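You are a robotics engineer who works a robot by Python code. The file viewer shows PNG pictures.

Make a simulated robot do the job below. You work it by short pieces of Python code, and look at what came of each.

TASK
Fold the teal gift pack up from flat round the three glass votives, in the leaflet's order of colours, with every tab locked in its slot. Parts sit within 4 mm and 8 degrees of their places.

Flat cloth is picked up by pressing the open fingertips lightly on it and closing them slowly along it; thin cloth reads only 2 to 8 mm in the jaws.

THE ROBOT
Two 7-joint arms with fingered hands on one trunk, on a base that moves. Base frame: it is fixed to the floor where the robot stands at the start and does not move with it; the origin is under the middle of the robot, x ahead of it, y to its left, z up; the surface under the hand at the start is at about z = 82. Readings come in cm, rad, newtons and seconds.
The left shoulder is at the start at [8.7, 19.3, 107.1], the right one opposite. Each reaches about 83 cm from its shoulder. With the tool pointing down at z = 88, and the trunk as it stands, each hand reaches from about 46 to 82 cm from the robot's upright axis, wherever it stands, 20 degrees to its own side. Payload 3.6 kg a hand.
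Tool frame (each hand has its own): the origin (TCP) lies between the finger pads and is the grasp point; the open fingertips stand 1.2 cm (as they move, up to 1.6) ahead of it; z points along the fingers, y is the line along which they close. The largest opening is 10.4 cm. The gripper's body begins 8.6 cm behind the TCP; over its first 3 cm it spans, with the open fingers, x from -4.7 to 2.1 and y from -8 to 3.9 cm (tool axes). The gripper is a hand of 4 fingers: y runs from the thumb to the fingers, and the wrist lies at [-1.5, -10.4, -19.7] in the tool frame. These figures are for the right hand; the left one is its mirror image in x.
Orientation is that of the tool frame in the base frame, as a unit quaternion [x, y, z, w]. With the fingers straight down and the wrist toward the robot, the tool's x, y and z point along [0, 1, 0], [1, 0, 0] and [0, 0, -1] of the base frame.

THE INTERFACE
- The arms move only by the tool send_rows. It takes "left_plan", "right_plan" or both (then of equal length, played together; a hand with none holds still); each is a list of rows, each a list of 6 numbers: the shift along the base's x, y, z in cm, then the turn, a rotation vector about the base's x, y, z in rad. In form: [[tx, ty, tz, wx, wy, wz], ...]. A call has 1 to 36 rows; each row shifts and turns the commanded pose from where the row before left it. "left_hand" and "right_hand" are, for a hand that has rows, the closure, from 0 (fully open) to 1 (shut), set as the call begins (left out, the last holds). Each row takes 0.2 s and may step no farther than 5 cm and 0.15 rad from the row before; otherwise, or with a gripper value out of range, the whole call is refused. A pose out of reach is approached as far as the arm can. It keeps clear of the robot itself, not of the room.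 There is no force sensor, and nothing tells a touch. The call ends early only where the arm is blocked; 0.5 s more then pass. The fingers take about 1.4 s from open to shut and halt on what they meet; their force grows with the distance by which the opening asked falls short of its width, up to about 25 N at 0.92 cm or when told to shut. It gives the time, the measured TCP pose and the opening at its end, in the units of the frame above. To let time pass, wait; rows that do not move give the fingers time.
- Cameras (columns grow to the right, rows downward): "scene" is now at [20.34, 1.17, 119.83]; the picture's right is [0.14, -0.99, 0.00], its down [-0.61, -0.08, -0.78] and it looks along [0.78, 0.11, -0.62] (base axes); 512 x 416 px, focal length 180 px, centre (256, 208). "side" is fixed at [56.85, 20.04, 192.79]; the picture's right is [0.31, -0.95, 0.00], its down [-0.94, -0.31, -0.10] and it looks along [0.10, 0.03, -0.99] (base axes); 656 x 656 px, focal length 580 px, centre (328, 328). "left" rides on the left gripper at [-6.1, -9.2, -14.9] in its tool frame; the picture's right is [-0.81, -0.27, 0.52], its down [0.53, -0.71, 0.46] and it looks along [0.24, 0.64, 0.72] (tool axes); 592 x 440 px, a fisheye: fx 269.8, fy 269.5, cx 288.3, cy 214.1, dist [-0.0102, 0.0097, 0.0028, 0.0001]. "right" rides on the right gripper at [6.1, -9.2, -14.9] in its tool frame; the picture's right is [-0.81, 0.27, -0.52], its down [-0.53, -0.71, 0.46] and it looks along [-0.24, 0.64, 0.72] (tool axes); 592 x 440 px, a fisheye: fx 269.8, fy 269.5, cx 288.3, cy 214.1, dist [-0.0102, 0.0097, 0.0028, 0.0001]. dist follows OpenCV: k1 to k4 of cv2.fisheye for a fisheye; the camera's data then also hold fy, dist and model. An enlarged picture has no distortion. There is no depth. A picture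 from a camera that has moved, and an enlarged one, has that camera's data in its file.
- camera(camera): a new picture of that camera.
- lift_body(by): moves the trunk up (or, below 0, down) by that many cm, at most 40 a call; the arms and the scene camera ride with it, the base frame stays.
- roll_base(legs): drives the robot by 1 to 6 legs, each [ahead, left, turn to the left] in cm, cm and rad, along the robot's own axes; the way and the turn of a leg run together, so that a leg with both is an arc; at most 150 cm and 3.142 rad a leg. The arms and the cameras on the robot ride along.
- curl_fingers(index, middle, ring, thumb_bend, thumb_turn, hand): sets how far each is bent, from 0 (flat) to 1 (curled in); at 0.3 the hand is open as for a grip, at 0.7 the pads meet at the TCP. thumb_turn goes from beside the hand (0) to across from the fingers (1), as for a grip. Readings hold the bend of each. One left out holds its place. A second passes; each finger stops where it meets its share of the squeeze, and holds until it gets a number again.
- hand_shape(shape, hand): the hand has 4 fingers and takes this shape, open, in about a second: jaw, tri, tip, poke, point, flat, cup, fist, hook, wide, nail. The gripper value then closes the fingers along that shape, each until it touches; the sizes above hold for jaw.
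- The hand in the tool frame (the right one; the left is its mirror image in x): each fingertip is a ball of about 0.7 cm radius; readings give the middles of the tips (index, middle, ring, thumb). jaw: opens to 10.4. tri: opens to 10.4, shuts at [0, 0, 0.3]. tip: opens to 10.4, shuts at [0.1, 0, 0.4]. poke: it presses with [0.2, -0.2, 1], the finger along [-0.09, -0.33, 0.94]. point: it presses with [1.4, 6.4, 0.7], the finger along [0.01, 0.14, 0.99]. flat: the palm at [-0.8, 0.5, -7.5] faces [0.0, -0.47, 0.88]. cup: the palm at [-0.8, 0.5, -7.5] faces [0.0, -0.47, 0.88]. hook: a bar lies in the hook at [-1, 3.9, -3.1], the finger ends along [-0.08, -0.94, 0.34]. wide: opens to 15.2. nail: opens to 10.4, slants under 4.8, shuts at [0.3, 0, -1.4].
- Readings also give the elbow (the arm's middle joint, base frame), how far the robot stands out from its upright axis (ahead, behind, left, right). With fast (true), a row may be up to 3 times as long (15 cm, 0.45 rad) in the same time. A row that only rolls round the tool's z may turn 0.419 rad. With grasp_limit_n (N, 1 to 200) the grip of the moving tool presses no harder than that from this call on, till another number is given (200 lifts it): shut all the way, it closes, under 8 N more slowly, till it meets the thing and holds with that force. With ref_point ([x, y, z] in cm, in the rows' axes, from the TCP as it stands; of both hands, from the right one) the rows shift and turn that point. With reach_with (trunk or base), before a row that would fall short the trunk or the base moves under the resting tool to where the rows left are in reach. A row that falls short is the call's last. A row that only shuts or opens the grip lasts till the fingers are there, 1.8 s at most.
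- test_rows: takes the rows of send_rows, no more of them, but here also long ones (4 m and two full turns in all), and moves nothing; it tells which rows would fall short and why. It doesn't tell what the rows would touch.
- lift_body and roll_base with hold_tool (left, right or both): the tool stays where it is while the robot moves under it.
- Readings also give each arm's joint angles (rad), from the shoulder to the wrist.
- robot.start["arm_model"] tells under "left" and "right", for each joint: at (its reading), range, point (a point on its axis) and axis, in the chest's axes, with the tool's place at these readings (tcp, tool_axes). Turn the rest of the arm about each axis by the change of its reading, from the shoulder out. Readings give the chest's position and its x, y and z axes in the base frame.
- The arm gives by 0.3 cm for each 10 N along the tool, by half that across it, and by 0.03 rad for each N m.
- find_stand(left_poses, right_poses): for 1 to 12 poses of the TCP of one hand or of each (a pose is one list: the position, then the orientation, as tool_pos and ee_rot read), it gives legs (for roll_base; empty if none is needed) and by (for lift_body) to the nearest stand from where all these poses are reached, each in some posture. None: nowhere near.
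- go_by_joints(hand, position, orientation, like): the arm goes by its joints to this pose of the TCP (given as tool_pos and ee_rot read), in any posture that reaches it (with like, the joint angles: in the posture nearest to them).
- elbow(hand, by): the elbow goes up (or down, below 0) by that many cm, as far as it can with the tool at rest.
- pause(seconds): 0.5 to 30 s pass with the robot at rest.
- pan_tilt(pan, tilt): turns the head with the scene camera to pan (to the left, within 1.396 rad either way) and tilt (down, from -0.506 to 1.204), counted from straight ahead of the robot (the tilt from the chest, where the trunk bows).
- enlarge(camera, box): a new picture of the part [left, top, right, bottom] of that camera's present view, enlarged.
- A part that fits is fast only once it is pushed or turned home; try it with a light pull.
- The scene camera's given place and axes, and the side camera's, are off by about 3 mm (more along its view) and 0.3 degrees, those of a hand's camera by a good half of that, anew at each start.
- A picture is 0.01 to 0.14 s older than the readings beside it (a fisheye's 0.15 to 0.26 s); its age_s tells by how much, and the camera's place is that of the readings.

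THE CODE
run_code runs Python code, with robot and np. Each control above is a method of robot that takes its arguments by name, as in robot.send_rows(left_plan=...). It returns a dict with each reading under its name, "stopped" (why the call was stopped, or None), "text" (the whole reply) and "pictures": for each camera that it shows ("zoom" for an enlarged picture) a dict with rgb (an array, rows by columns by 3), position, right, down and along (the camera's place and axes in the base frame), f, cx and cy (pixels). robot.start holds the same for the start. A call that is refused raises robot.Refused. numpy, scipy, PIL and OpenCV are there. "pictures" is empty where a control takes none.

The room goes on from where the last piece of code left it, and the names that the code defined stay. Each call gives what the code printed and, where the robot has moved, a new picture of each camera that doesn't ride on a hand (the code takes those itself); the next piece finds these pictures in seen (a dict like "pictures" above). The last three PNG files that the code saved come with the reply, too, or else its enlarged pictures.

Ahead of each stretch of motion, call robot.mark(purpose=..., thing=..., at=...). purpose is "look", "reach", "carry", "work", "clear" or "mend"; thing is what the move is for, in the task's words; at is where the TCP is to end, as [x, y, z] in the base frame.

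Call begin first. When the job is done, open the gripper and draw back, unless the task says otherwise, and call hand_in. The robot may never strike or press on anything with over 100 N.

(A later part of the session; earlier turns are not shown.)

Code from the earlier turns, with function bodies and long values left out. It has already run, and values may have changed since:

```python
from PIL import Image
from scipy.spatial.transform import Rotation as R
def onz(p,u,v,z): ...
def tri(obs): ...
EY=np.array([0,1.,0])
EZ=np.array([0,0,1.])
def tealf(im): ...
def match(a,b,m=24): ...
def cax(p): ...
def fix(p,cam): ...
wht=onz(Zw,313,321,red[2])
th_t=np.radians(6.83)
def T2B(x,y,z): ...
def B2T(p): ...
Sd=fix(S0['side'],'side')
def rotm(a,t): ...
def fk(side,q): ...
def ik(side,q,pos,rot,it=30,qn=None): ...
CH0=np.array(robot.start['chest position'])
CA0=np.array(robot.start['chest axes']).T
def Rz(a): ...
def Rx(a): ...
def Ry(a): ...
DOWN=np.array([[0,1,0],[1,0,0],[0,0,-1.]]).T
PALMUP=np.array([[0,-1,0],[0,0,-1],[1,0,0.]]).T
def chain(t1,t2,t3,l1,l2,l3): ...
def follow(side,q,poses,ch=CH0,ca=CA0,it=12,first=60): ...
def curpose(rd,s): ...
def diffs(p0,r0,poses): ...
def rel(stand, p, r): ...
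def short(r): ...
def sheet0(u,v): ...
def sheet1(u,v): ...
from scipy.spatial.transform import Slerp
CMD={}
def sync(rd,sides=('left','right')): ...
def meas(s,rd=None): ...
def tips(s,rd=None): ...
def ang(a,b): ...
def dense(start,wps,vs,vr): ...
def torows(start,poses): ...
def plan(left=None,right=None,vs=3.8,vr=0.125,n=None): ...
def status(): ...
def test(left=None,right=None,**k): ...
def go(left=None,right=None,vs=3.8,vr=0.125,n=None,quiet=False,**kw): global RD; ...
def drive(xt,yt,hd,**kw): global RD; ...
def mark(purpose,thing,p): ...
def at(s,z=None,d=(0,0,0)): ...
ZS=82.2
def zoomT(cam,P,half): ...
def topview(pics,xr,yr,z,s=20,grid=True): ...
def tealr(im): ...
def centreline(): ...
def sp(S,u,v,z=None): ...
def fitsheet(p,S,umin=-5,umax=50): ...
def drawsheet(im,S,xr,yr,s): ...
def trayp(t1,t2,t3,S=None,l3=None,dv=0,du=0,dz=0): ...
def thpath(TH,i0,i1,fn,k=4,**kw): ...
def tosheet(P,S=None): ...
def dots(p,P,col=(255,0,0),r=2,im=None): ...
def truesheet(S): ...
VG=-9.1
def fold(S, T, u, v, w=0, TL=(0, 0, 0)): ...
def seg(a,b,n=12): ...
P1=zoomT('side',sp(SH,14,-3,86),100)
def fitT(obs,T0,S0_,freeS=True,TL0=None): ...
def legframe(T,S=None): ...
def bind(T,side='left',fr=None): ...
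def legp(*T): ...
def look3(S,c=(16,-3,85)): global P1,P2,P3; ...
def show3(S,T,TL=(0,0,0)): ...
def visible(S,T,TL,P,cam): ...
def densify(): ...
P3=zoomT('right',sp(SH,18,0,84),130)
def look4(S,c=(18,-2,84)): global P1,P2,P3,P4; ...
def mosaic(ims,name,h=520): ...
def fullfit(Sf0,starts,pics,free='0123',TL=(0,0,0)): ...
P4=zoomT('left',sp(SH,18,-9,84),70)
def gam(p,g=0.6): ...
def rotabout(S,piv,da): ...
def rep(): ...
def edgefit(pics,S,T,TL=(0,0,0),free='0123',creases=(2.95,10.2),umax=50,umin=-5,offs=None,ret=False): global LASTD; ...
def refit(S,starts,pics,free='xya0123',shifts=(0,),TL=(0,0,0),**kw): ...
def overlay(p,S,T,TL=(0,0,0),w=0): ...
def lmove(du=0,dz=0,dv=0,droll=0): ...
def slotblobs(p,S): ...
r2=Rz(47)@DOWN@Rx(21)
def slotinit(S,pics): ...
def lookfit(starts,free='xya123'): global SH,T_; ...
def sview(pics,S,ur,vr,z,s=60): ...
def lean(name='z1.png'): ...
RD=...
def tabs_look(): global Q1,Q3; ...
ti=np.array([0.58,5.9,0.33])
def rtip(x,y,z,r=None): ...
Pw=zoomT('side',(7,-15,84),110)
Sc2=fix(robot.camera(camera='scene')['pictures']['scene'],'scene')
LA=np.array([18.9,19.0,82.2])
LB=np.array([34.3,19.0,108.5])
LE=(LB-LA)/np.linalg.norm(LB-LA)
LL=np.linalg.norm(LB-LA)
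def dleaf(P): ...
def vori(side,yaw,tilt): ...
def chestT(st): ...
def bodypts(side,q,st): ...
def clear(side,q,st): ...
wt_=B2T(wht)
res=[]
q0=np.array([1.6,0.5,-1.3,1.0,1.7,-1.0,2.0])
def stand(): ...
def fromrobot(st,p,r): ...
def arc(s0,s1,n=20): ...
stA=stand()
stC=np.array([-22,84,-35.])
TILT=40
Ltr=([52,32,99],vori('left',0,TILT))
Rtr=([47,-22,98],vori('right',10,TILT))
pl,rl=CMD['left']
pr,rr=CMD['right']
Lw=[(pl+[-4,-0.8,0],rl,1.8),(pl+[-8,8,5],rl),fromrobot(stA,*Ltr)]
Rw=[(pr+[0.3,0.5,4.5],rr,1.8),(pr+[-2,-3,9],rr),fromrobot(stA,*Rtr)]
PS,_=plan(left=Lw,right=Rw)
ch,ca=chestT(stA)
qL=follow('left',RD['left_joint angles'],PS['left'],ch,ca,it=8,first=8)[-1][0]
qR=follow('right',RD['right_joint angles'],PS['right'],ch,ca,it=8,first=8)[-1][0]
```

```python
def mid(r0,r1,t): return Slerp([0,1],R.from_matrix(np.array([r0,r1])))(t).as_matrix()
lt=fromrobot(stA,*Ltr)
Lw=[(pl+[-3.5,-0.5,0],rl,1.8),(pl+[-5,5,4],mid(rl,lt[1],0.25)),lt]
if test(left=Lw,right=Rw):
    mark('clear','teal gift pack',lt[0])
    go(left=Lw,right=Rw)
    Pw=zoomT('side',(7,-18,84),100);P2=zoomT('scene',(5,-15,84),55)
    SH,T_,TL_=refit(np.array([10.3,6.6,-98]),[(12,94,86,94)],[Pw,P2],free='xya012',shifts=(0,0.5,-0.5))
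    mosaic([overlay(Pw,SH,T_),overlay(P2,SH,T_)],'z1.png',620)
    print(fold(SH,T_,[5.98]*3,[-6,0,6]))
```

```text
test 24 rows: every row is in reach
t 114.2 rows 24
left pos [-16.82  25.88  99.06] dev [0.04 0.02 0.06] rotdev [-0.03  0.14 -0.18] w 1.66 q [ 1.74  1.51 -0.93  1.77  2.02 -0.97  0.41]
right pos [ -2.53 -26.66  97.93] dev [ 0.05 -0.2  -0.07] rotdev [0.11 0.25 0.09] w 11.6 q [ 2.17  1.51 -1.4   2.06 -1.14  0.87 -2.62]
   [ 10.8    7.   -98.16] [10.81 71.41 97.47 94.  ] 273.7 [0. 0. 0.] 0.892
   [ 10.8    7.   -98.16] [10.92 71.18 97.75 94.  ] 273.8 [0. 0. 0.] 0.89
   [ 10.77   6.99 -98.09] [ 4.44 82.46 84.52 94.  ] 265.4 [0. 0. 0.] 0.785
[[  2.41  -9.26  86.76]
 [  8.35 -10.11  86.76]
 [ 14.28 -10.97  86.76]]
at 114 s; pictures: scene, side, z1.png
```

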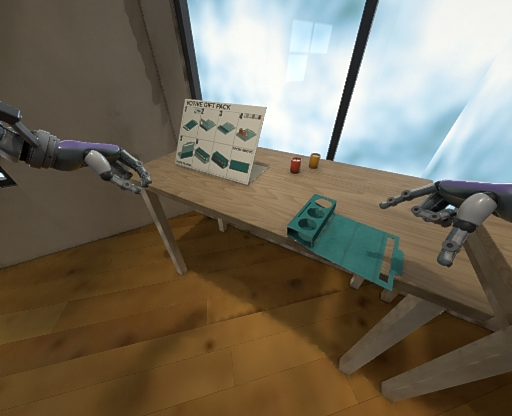

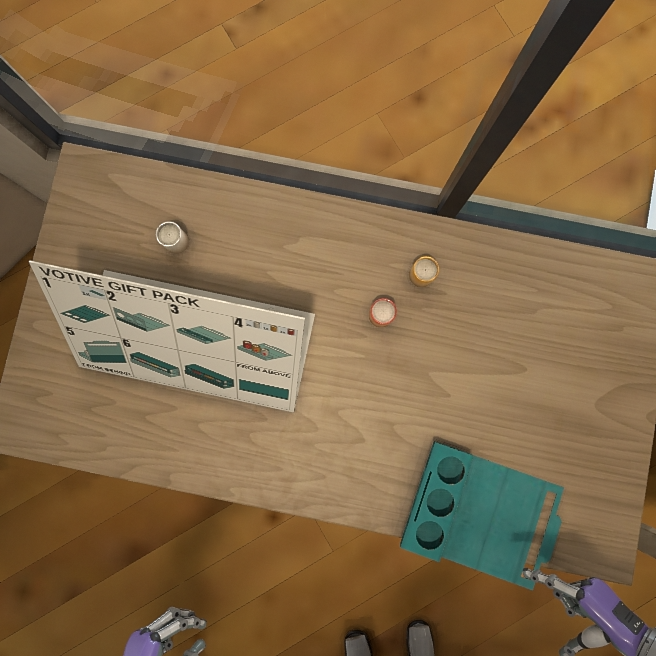

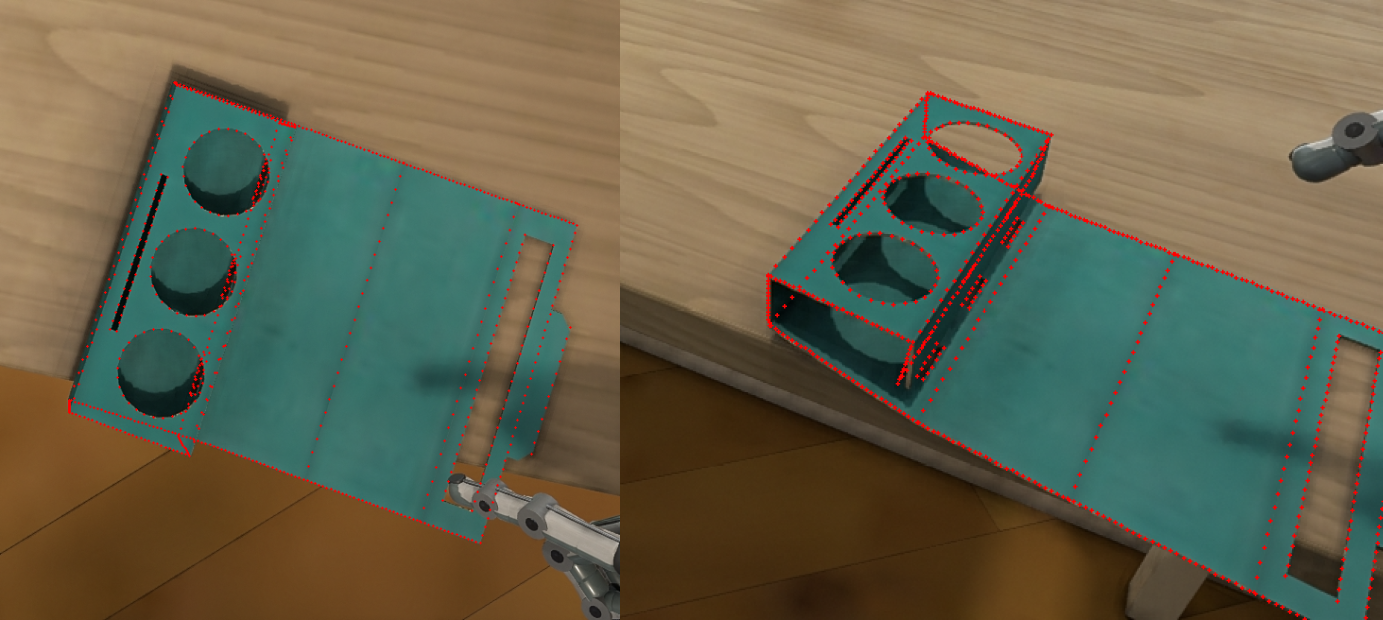

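```python
look4(SH)
ps=robot.camera(camera='side')['pictures']['side'];pc=robot.camera(camera='scene')['pictures']['scene']
mosaic([ps['rgb'],pc['rgb']],'z0.png',620)
mosaic([gam(P1),gam(P2)],'z1.png',620)
mosaic([gam(P3),gam(P4)],'z2.png',620)
status();print(stand())
```

```text
left pos [-16.82  25.88  99.06] dev [0.04 0.02 0.06] rotdev [-0.03  0.14 -0.18] w 1.66 q [ 1.74  1.51 -0.93  1.77  2.02 -0.97  0.41]
right pos [ -2.53 -26.66  97.93] dev [ 0.05 -0.2  -0.07] rotdev [0.11 0.25 0.09] w 11.6 q [ 2.17  1.51 -1.4   2.06 -1.14  0.87 -2.62]
[-54.31 -22.36  20.56]
at 114 s; pictures: z0.png, z1.png, z2.png
```

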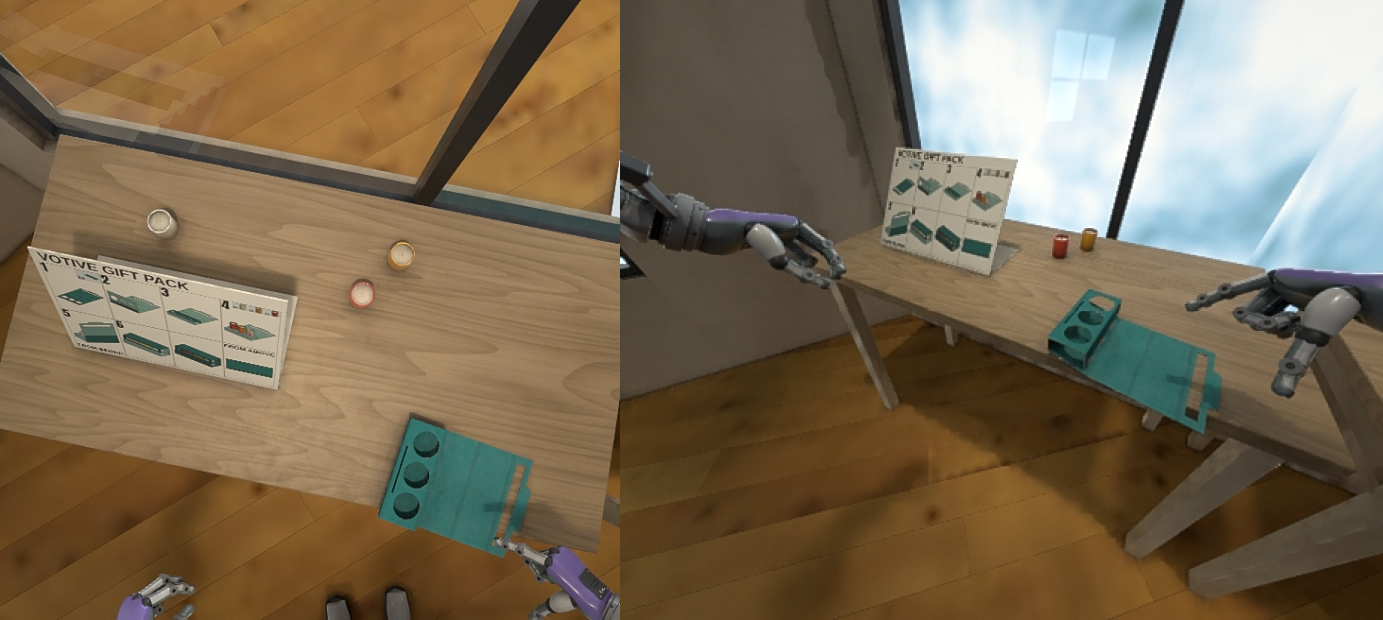

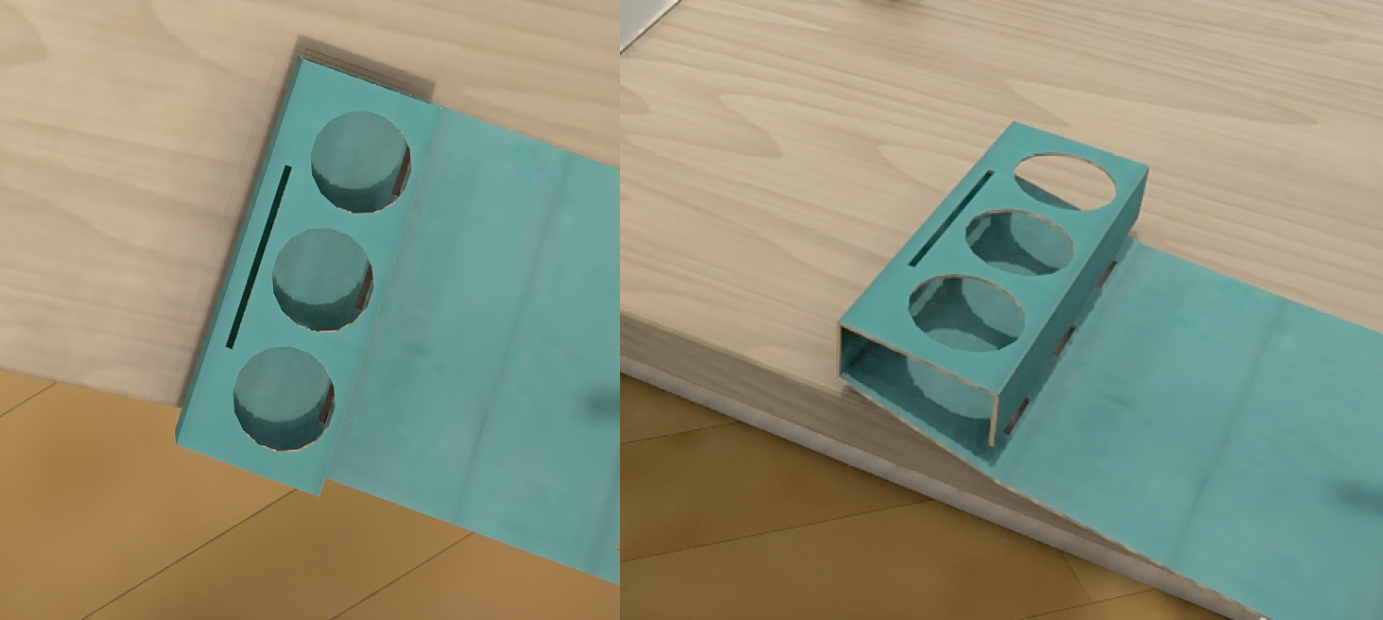

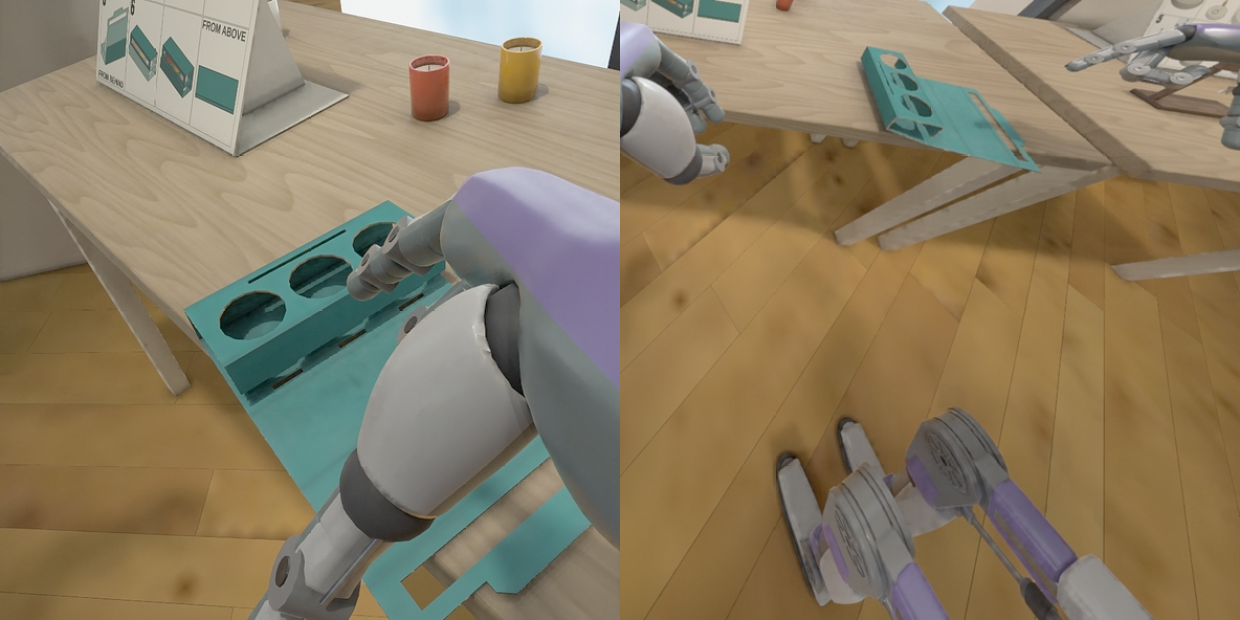

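```python
Pa=zoomT('scene',sp(SH,18,-8,84.5),28)
SHn,Tn,TLn=refit(SH,[[10.8,71.4,97.5,85],[10.8,71.4,97.5,92],[10.8,73,97,88]],[P1,P2,Pa],free='xya0123')
mosaic([overlay(P1,SHn,Tn),overlay(P2,SHn,Tn),overlay(Pa,SHn,Tn)],'z1.png',560)
Lf=zoomT('scene',[25,38,95],65)
Lf2=zoomT('side',[28,25,98],55)
mosaic([Lf['rgb'],Lf2['rgb']],'z2.png',700)
print(r2,ti)
```

```text
[ 10.8    7.03 -98.13] [10.66 72.4  96.17 84.19] 263.4 [0. 0. 0.] 0.954
   [ 10.8    7.03 -98.13] [10.66 72.4  96.17 84.18] 263.4 [0. 0. 0.] 0.954
   [ 10.81   7.04 -98.16] [ 10.77  72.08  96.18 101.92] 280.9 [0. 0. 0.] 0.924
[[-0.73  0.64 -0.24]
 [ 0.68  0.68 -0.26]
 [ 0.   -0.36 -0.93]] [0.58 5.9  0.33]
at 114 s; pictures: z1.png, z2.png
```

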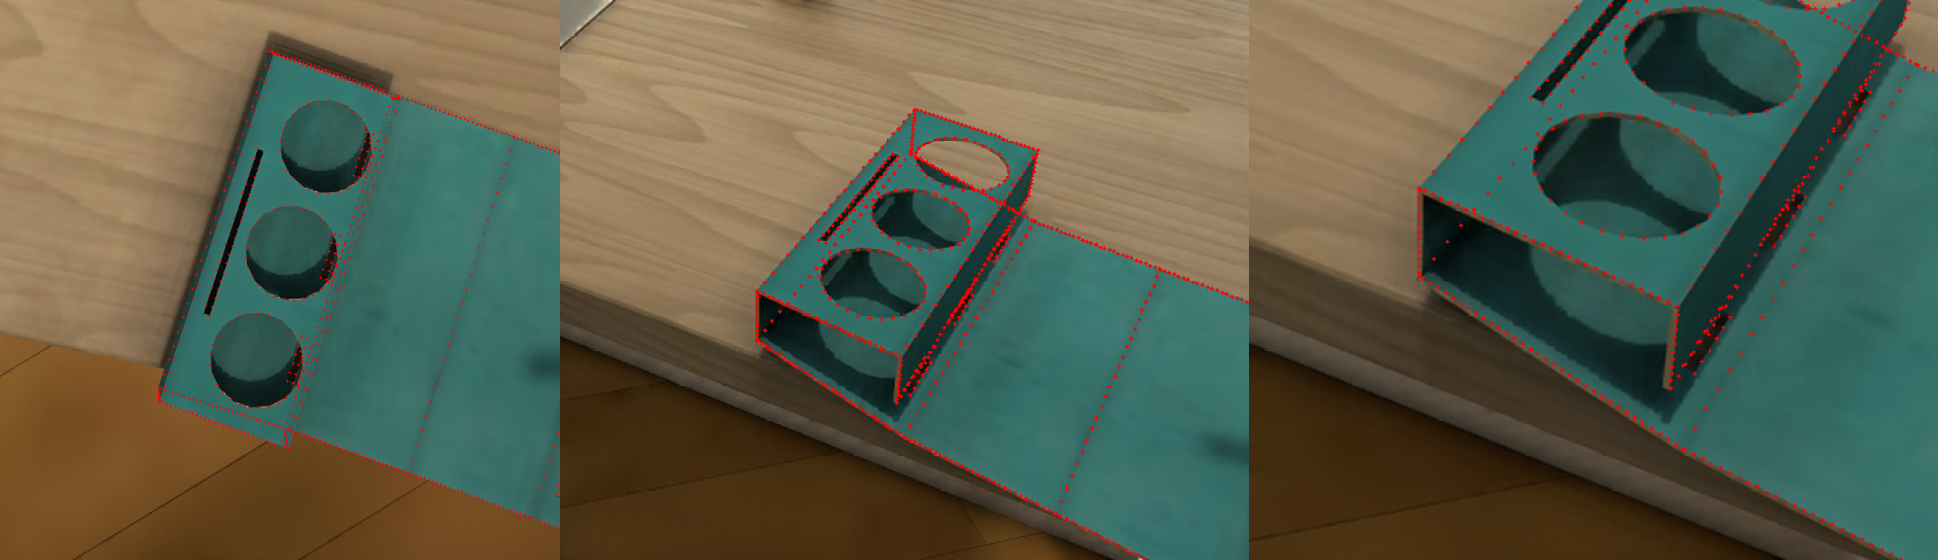

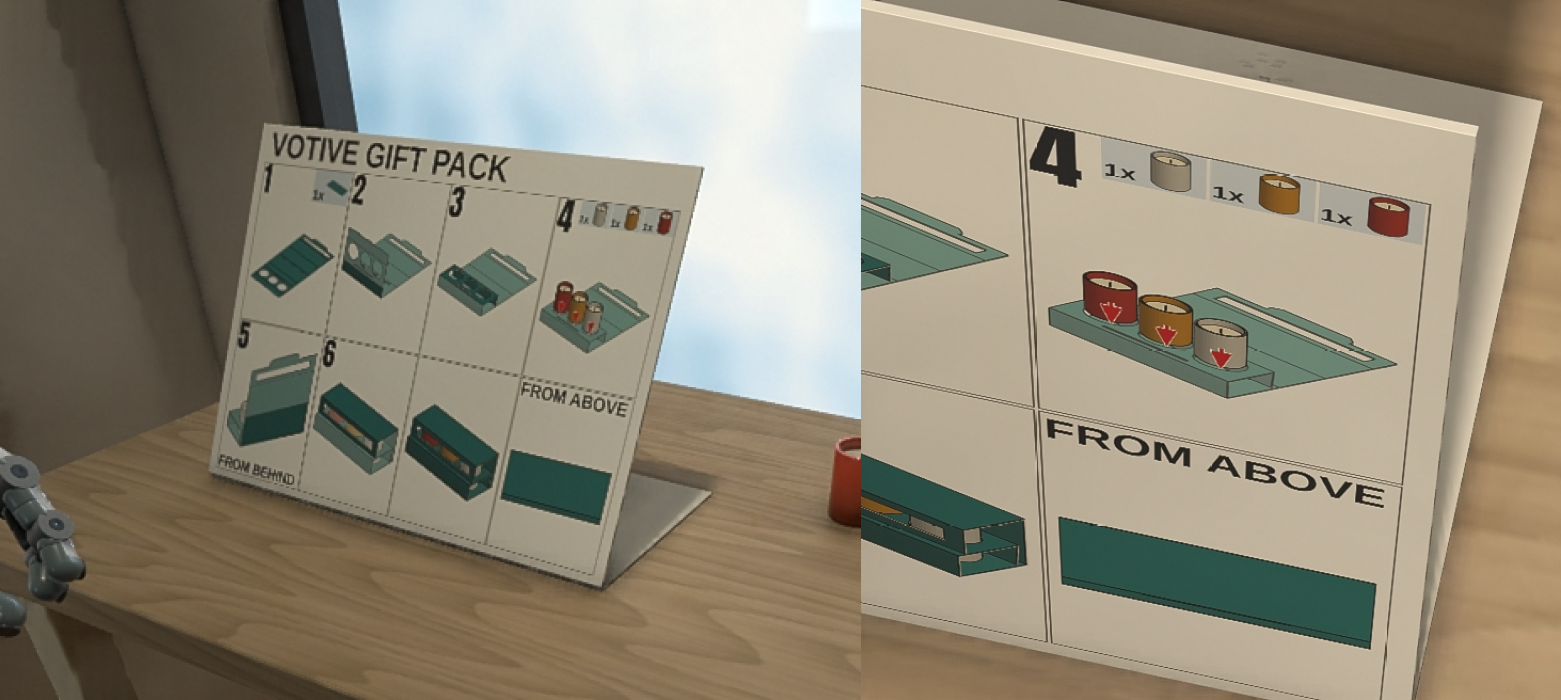

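```python
SH=SHn;T_=Tn
print('hole now',tosheet(fold(SH,T_,[5.98,3.53,8.43],[0,0,0])))
Tf=[0,T_[1],T_[2],T_[3]]
print('hole flat',tosheet(fold(SH,Tf,[5.98,3.53,8.43,-0.3],[0,0,0,0])))
def rpin(u,v,z,r=None):
    r=r2 if r is None else r
    return (sp(SH,u,v,z)-r@ti,r)
pl,rl=legframe(Tf);vh=sp(SH,0,1,0)-sp(SH,0,0,0);uh=sp(SH,1,0,0)-sp(SH,0,0,0)
print(pl,rl)
WR=[rpin(19.5,-1.5,93,mid(CMD['right'][1],r2,0.85)),rpin(17.9,-0.4,88.5)]
WL=[(pl-vh*9+EZ*3+EY*3,mid(CMD['left'][1],rl,0.85)),(pl-vh*4,rl)]
print(np.degrees(ang(CMD['left'][1],rl)),np.degrees(ang(CMD['right'][1],r2)))
test(left=WL,right=WR)
for roll in (270,287,300,308):
    p_,r_=legframe([0,111,65,roll-176]);p_=legframe([0,111,65,94])[0]
    test(left=WL+[(pl,rl),(p_,r_)])
```

```text
hole now [[17.33 -0.   86.78]
 [19.78  0.   86.81]
 [14.88 -0.   86.75]]
hole flat [[16.53 -0.   85.94]
 [18.94 -0.   86.42]
 [14.13  0.   85.45]
 [20.47 -0.   83.44]]
[ -1.02 -11.36  85.35] [[ 0.04 -0.14  0.99]
 [ 0.29 -0.95 -0.14]
 [ 0.96  0.3   0.  ]]
141.4702502645809 50.20528617713636
test 21 rows: left hand would fall short: row 9, 10, 11, 12 (row 9: joint 4 at its end (1 is at the shoulder); short by 1.1 cm and 0.07 rad; another posture of the arm reaches the last pose; with reach_with the robot looks for a place from which the rows are in reach)
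test 25 rows: left hand would fall short: row 9, 10, 11, 12 (row 9: joint 4 at its end (1 is at the shoulder); short by 0.8 cm and 0.052 rad; another posture of the arm reaches the last pose; with reach_with the robot looks for a place from which the rows are in reach)
test 27 rows: left hand would fall short: row 9, 10, 11, 12 (row 9: joint 4 at its end (1 is at the shoulder); short by 1.1 cm and 0.07 rad; another posture of the arm reaches the last pose; with reach_with the robot looks for a place from which the rows are in reach)
test 29 rows: left hand would fall short: row 9, 10, 11, 12 (row 9: joint 4 at its end (1 is at the shoulder); short by 1.1 cm and 0.07 rad; another posture of the arm reaches the last pose; with reach_with the robot looks for a place from which the rows are in reach)
test 30 rows: left hand would fall short: row 9, 10, 11, 12 (row 9: joint 4 at its end (1 is at the shoulder); short by 1.1 cm and 0.07 rad; another posture of the arm reaches the last pose; with reach_with the robot looks for a place from which the rows are in reach)
at 114 s; pictures: scene, side
```

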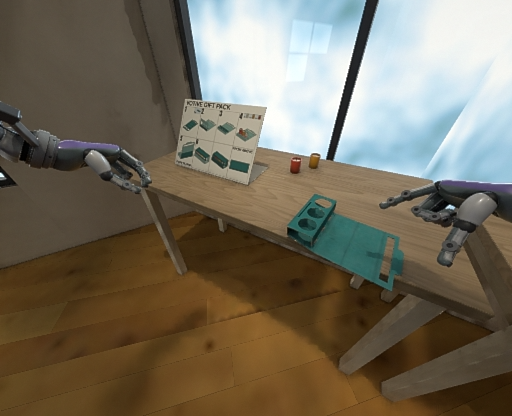

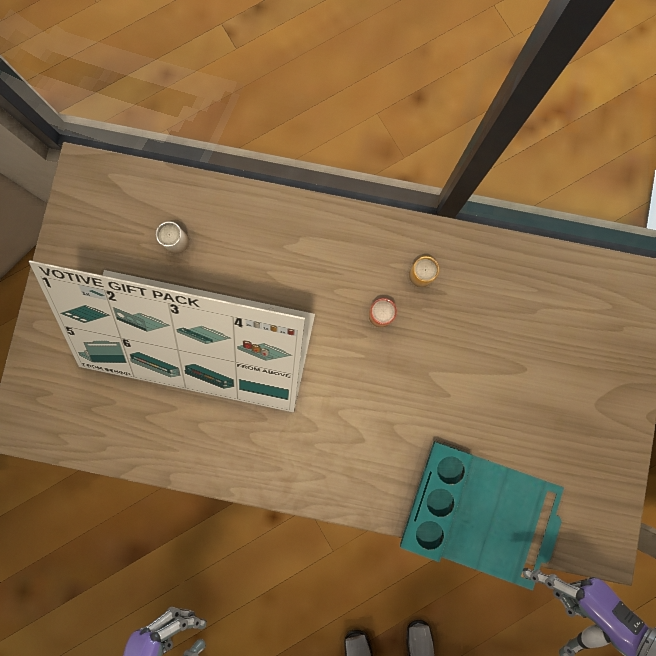

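```python
r0l=CMD['left'][1]
WL=[(np.array([-9,10,95.]),mid(r0l,rl,0.42)),(pl-vh*6.5+EZ*2+EY*2,mid(r0l,rl,0.88)),(pl-vh*4,rl)]
test(left=WL,right=WR)
for roll in (300,308):
    p_,r_=legframe([0,111,65,roll-176]);p_=legframe([0,111,65,94])[0]
    test(left=WL+[(pl,rl),(p_,r_)],right=WR+[rpin(17.9,-0.4,82.15)])
```

```text
test 21 rows: every row is in reach
test 29 rows: every row is in reach
test 30 rows: every row is in reach
at 114 s; pictures: scene, side
```

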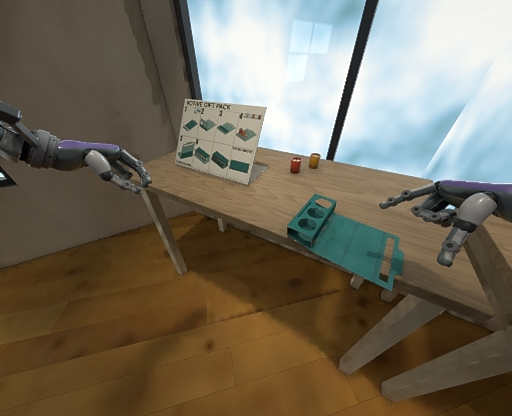

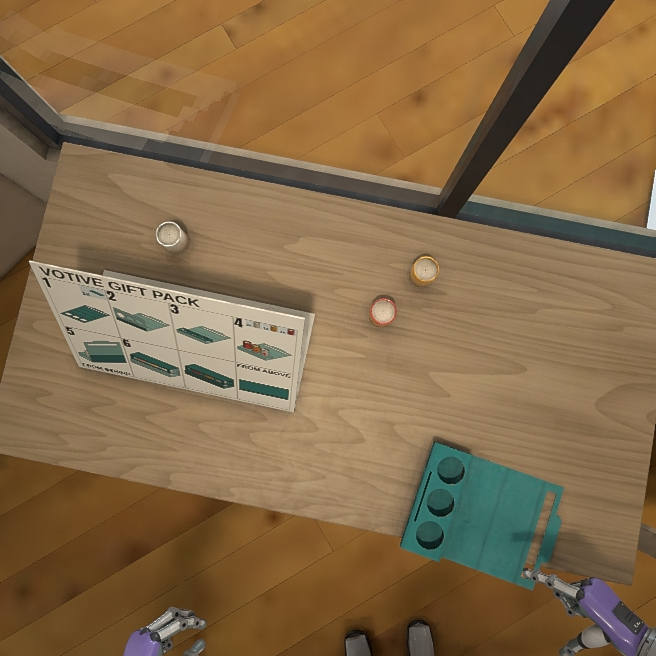

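```python
mark('mend','tray of the teal gift pack: pin its floor and pinch its leg to seat the tabs again',pl)
go(left=WL,right=WR)
look4(SH)
mosaic([gam(P1),gam(P2)],'z1.png',620)
mosaic([gam(P3),gam(P4)],'z2.png',620)
rep()
```

```text
t 118.9 rows 21
left pos [ -5.05 -10.71  85.26] dev [-0.07  0.09 -0.09] rotdev [-0.19 -0.17  0.02] w 1.66 q [ 0.84  0.5  -0.74  1.97 -1.09  0.27  0.36]
right pos [  4.41 -15.19  90.98] dev [-0.21 -0.22  0.06] rotdev [-0.03 -0.1  -0.2 ] w 11.6 q [ 2.33  0.66 -1.63  1.52 -1.55  1.36 -2.74]
tab,hole [20.73 -0.   83.59 17.33 -0.   86.78] right tips [17.98 -0.65 88.71 28.37 -6.87 93.94] left [ 21.52 -12.78  84.84  21.02 -12.76  86.63  18.25 -12.87  84.93]
at 119 s; pictures: scene, side, z1.png, z2.png
```

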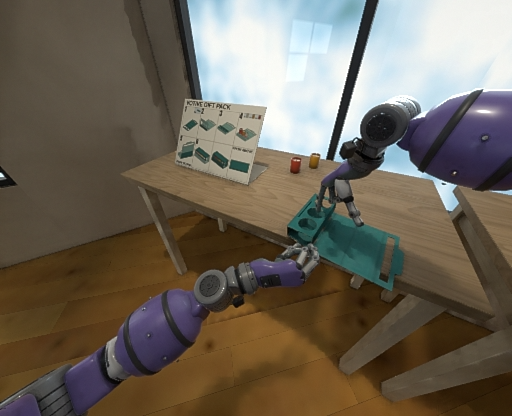

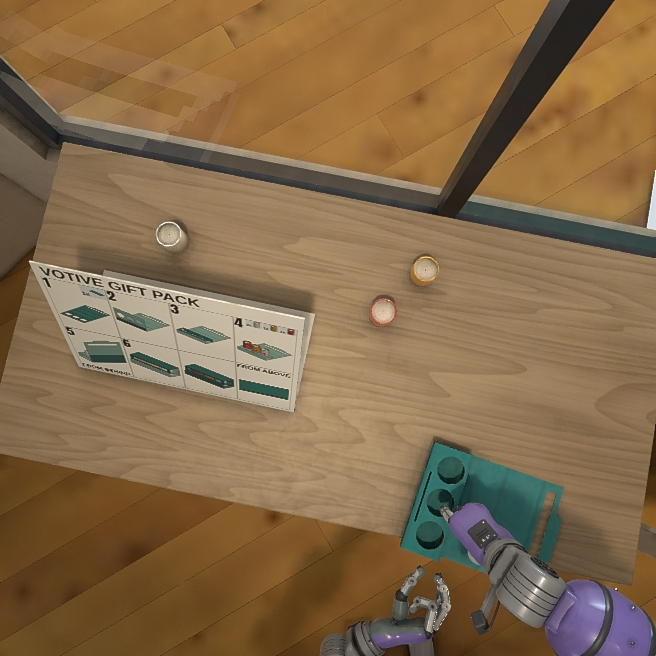

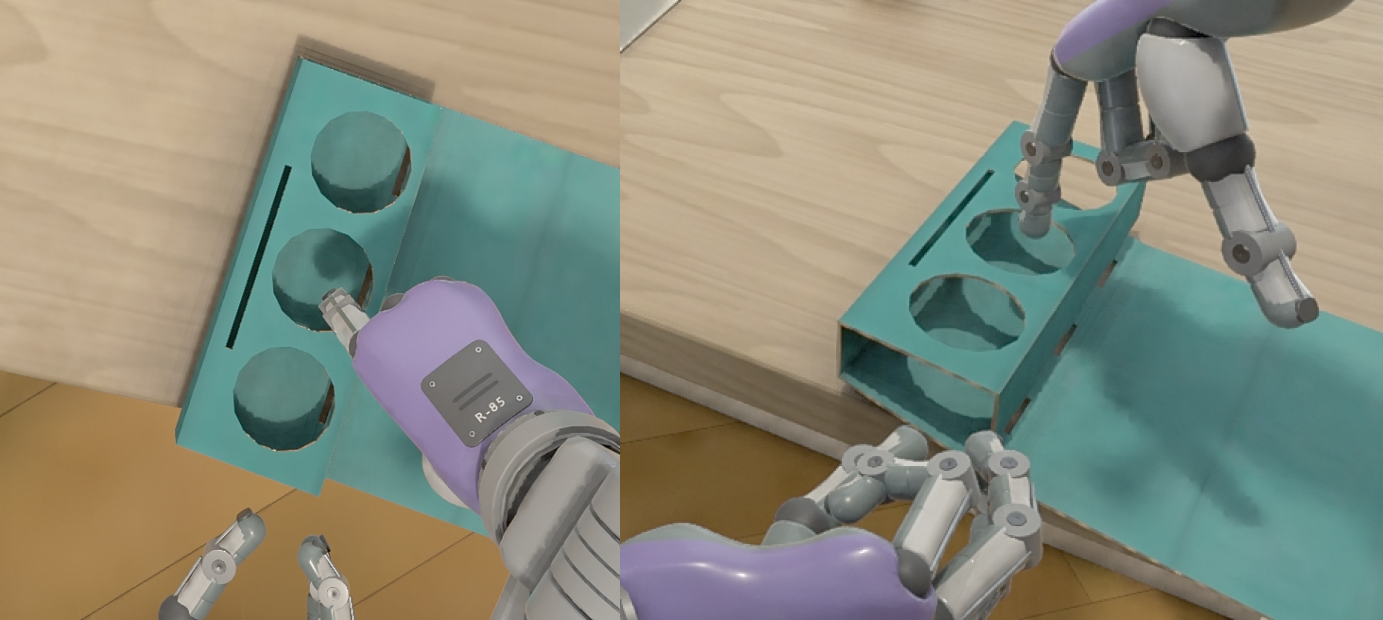

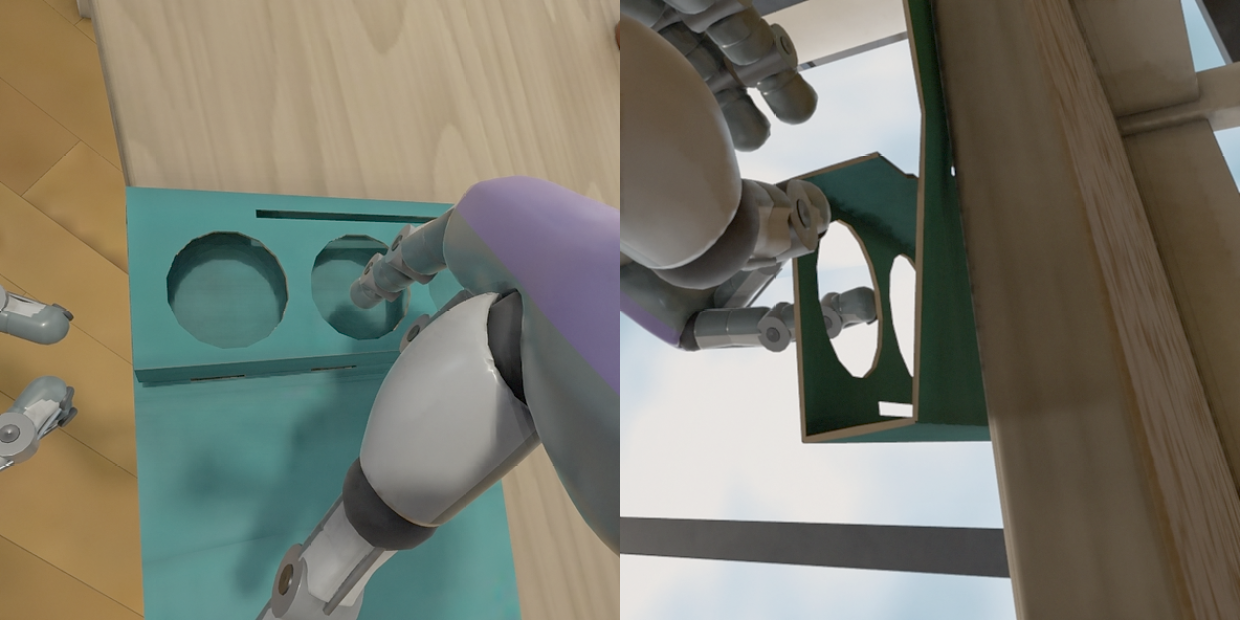

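```python
w=rpin(17.85,-0.2,82.15)
mark('mend','floor of the teal gift pack: pin it flat through the middle hole',w[0])
go(right=[rpin(17.85,-0.2,84.3)+(1.6,),w+(0.6,)])
look4(SH)
SHn,Tn,TLn=refit(SH,[[0,72.4,96.2,84.2],[0,75,99,84.2]],[P1,P2,P3,P4],free='xya123')
mosaic([overlay(P1,SHn,Tn),overlay(P2,SHn,Tn)],'z1.png',620)
mosaic([overlay(P3,SHn,Tn),overlay(P4,SHn,Tn)],'z2.png',620)
SH,T_=SHn,Tn;rep()
```

```text
t 120.6 rows 8
left pos [ -5.09 -10.73  85.31] dev [-0.11  0.06 -0.04] rotdev [-0.19 -0.17  0.02] w 1.66 q [ 0.84  0.5  -0.74  1.97 -1.09  0.27  0.36]
right pos [  4.74 -14.96  85.  ] dev [-0.09 -0.01  0.43] rotdev [ 0.98 -0.69 -0.18] w 11.41 q [ 2.23  0.67 -1.66  1.54 -1.64  1.25 -2.72]
   [ 10.82   7.09 -98.12] [ 0.   73.46 95.46 84.19] 253.1 [0. 0. 0.] 0.729
   [ 10.82   7.11 -98.12] [ 0.   73.72 95.32 84.91] 253.9 [0. 0. 0.] 0.728
tab,hole [20.51  0.   83.4  16.59  0.   85.93] right tips [17.97 -0.48 82.78 28.21 -6.61 87.83] left [ 21.61 -12.83  84.89  21.11 -12.81  86.68  18.34 -12.92  84.98]
at 121 s; pictures: scene, side, z1.png, z2.png
```

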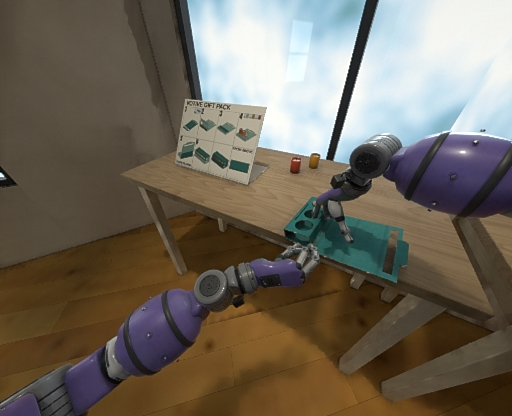

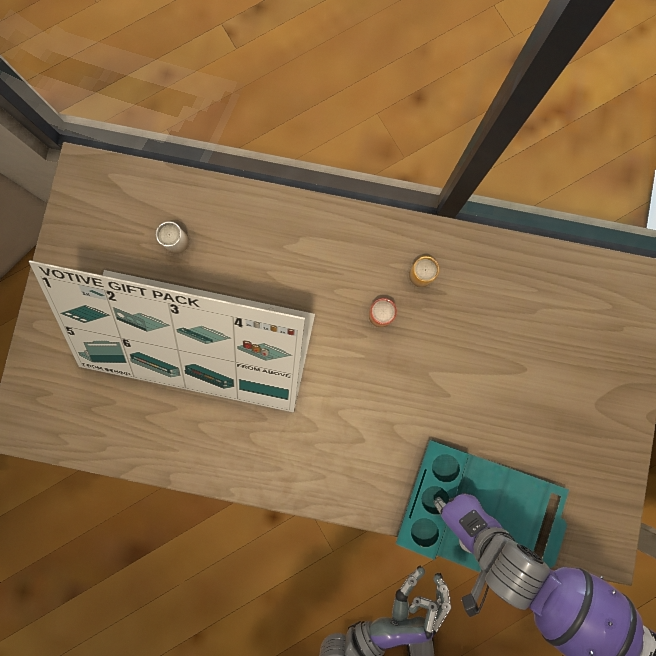

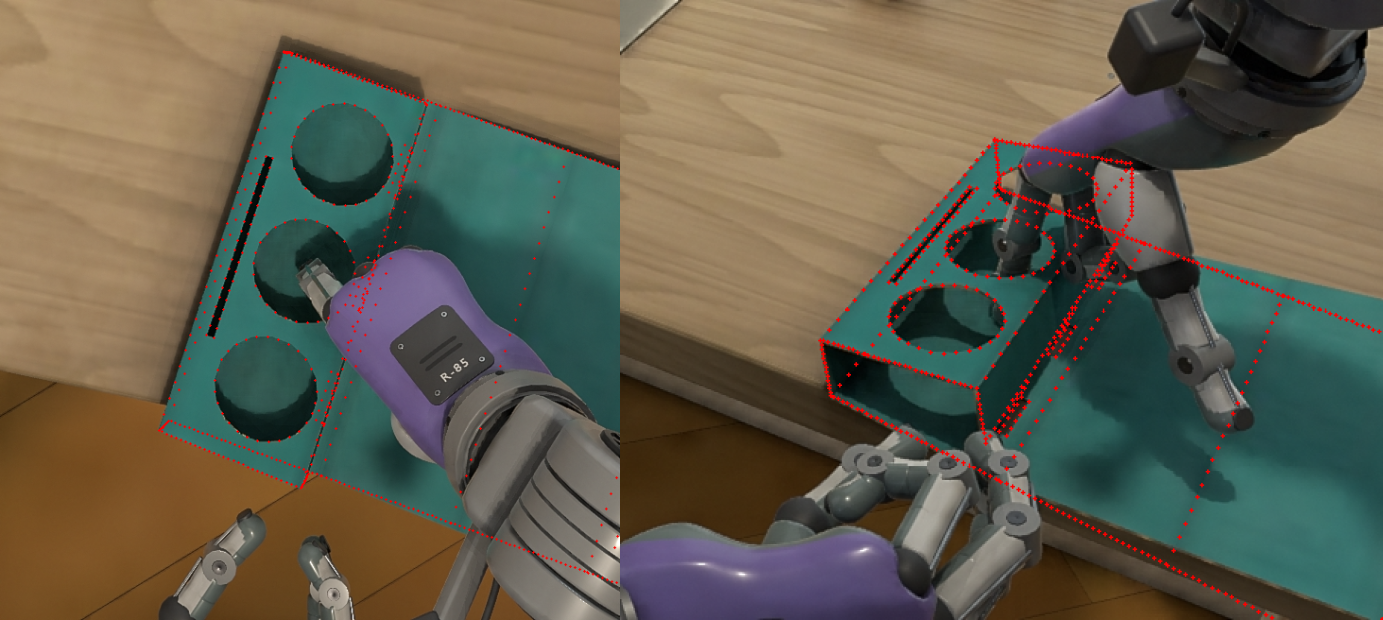

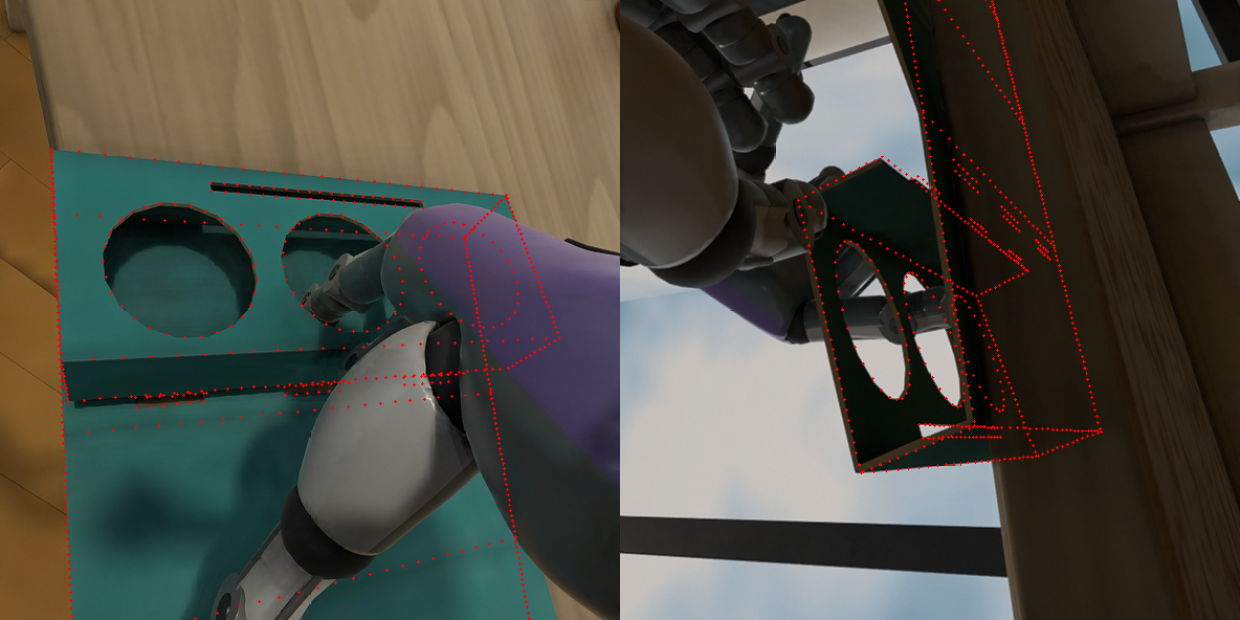

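```python
def legframe(T,S=None,u=1.85):
    S=SH if S is None else S
    return fold(S,T,[u],[VG])[0],Rz(S[2]+90)@Rx(sum(T))@PALMUP
def legpose(t1,t2,t3,lead=0):
    p,r=legframe([0,t1,t2,t3]);return p,Rz(SH[2]+90)@Rx(t1+t2+t3+lead)@PALMUP
w=legpose(*T_[1:],lead=3)
mark('mend','leg of the teal gift pack: pinch its near edge',w[0])
go(left=[w+(1.3,)],quiet=True)
RD=robot.send_rows(left_plan=[[0]*6],left_hand=1.0);status()
look4(SH)
SHn,Tn,TLn=refit(SH,[list(T_)],[P1,P2,P3,P4],free='xya123')
SH,T_=SHn,Tn;rep()
mosaic([overlay(P1,SHn,Tn),overlay(P2,SHn,Tn)],'z1.png',620)
mosaic([gam(P3),gam(P4)],'z2.png',620)
```

```text
left pos [ -0.94 -11.48  85.39] dev [ 0.06 -0.17 -0.07] rotdev [ 0.07 -0.15  0.17] w 0.0 q [ 1.    0.47 -0.83  1.85 -1.13  0.24  0.41]
right pos [  4.74 -14.94  84.97] dev [-0.09  0.01  0.4 ] rotdev [ 1.07 -0.76 -0.29] w 11.36 q [ 2.23  0.67 -1.66  1.54 -1.64  1.25 -2.72]
   [ 10.84   7.04 -98.24] [ 0.   69.98 98.63 81.51] 250.1 [0. 0. 0.] 0.716
tab,hole [20.48  0.   83.44 16.41  0.   85.89] right tips [17.91 -0.47 82.76 28.15 -6.6  87.79] left [20.66 -8.74 84.91 20.06 -8.74 86.41 19.34 -8.76 85.29]
at 124 s; pictures: scene, side, z1.png, z2.png
```

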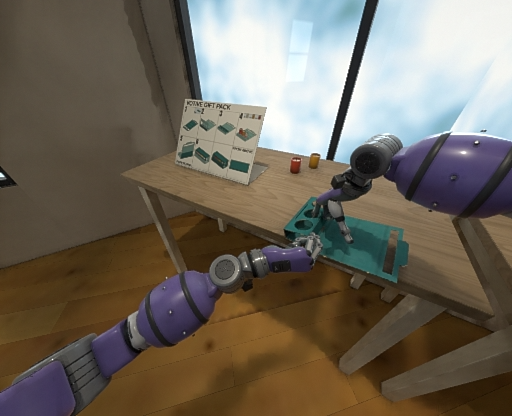

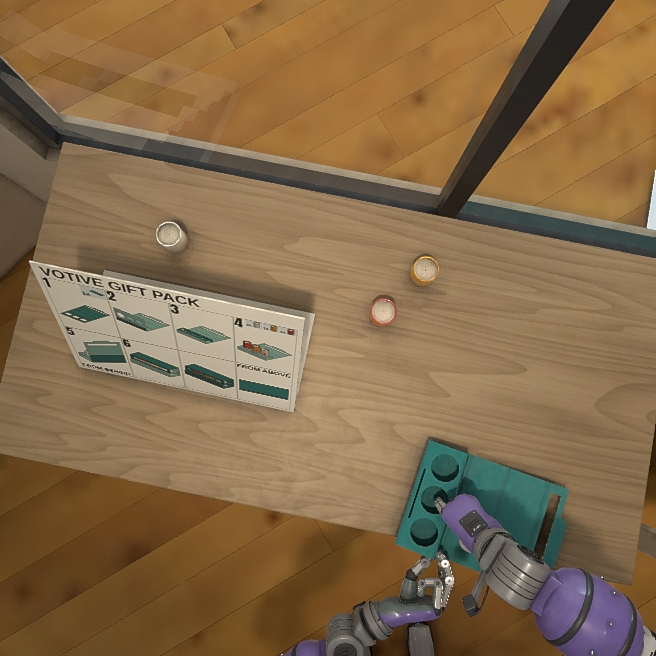

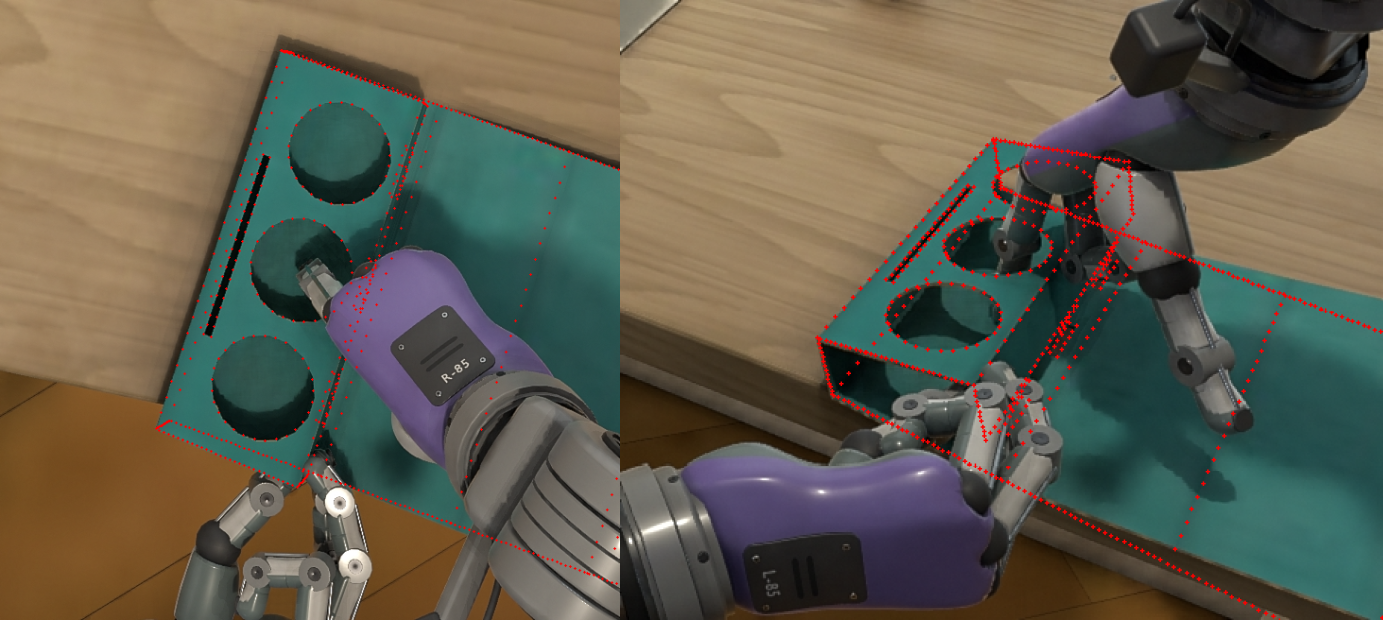

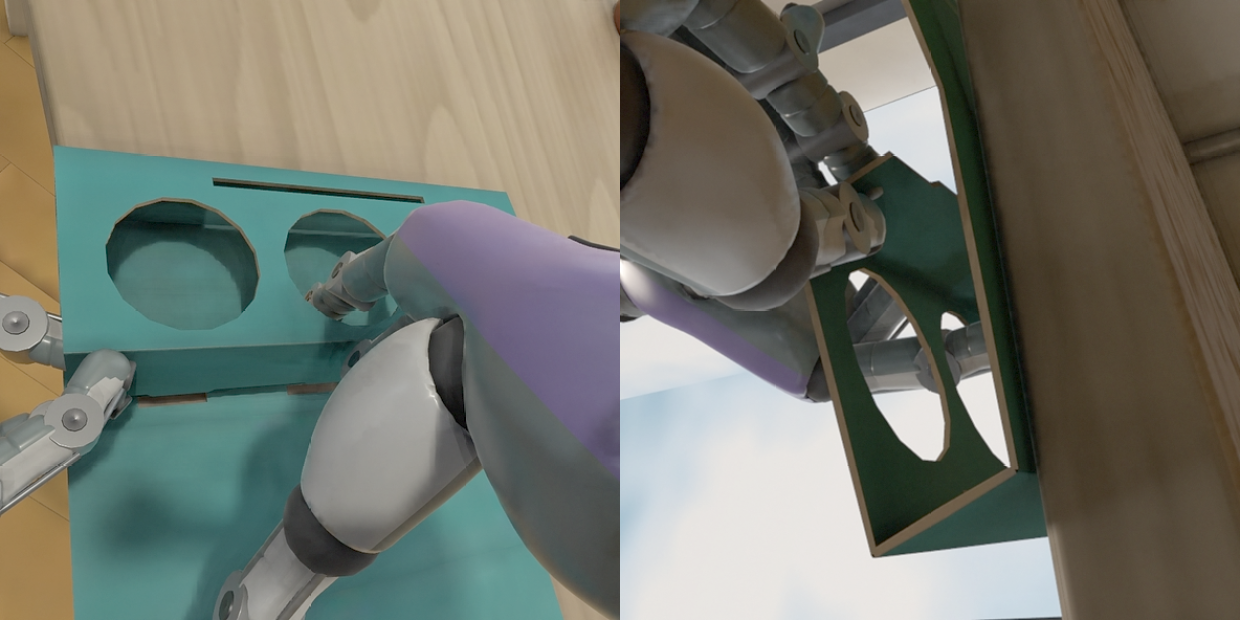

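```python
W=[legpose(88,86,90,8)+(0.5,),legpose(105,70.5,96,12)+(0.5,)]
print([tosheet(w[0])[0] for w in W],[tosheet(fold(SH,[0]+t,[-0.3],[0]))[0] for t in ([88,86,90],[105,70.5,96])])
mark('mend','front wall of the teal gift pack: overbend its crease so that it stays square',W[-1][0])
go(left=W,vr=0.09)
look4(SH)
SHn,Tn,TLn=refit(SH,[[0,105,70.5,96],[0,98,78,96],[0,101,75,88]],[P1,P2,P3,P4],free='xya123')
SH,T_=SHn,Tn;rep()
mosaic([overlay(P1,SHn,Tn),overlay(P2,SHn,Tn)],'z1.png',620)
mosaic([gam(P3),gam(P4)],'z2.png',620)
```

```text
[array([20.57, -9.1 , 84.91]), array([21.36, -9.1 , 84.61])] [array([20.79,  0.  , 82.77]), array([21.31, -0.  , 82.46])]
t 126.0 rows 7
left pos [ -1.22 -12.54  84.64] dev [0.01 0.25 0.03] rotdev [-0.04 -0.19  0.24] w 0.0 q [ 1.85  0.62 -1.83  1.96 -0.86 -0.34  0.31]
right pos [  4.75 -14.93  84.98] dev [-0.07  0.02  0.41] rotdev [ 1.03 -0.86 -0.27] w 11.39 q [ 2.23  0.67 -1.66  1.54 -1.64  1.25 -2.72]
   [ 10.74   7.06 -97.93] [ 0.   95.41 82.97 94.77] 273.2 [0. 0. 0.] 0.689
   [ 10.74   7.06 -97.93] [ 0.   95.41 82.98 94.76] 273.2 [0. 0. 0.] 0.689
   [ 10.74   7.06 -97.93] [ 0.   95.41 82.98 94.77] 273.2 [0. 0. 0.] 0.688
tab,hole [20.72  0.   82.2  17.87  0.   85.36] right tips [17.88 -0.46 82.75 28.11 -6.64 87.79] left [21.52 -8.73 84.07 21.41 -8.82 85.6  20.38 -8.92 84.77]
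at 127 s; pictures: scene, side, z1.png, z2.png
```

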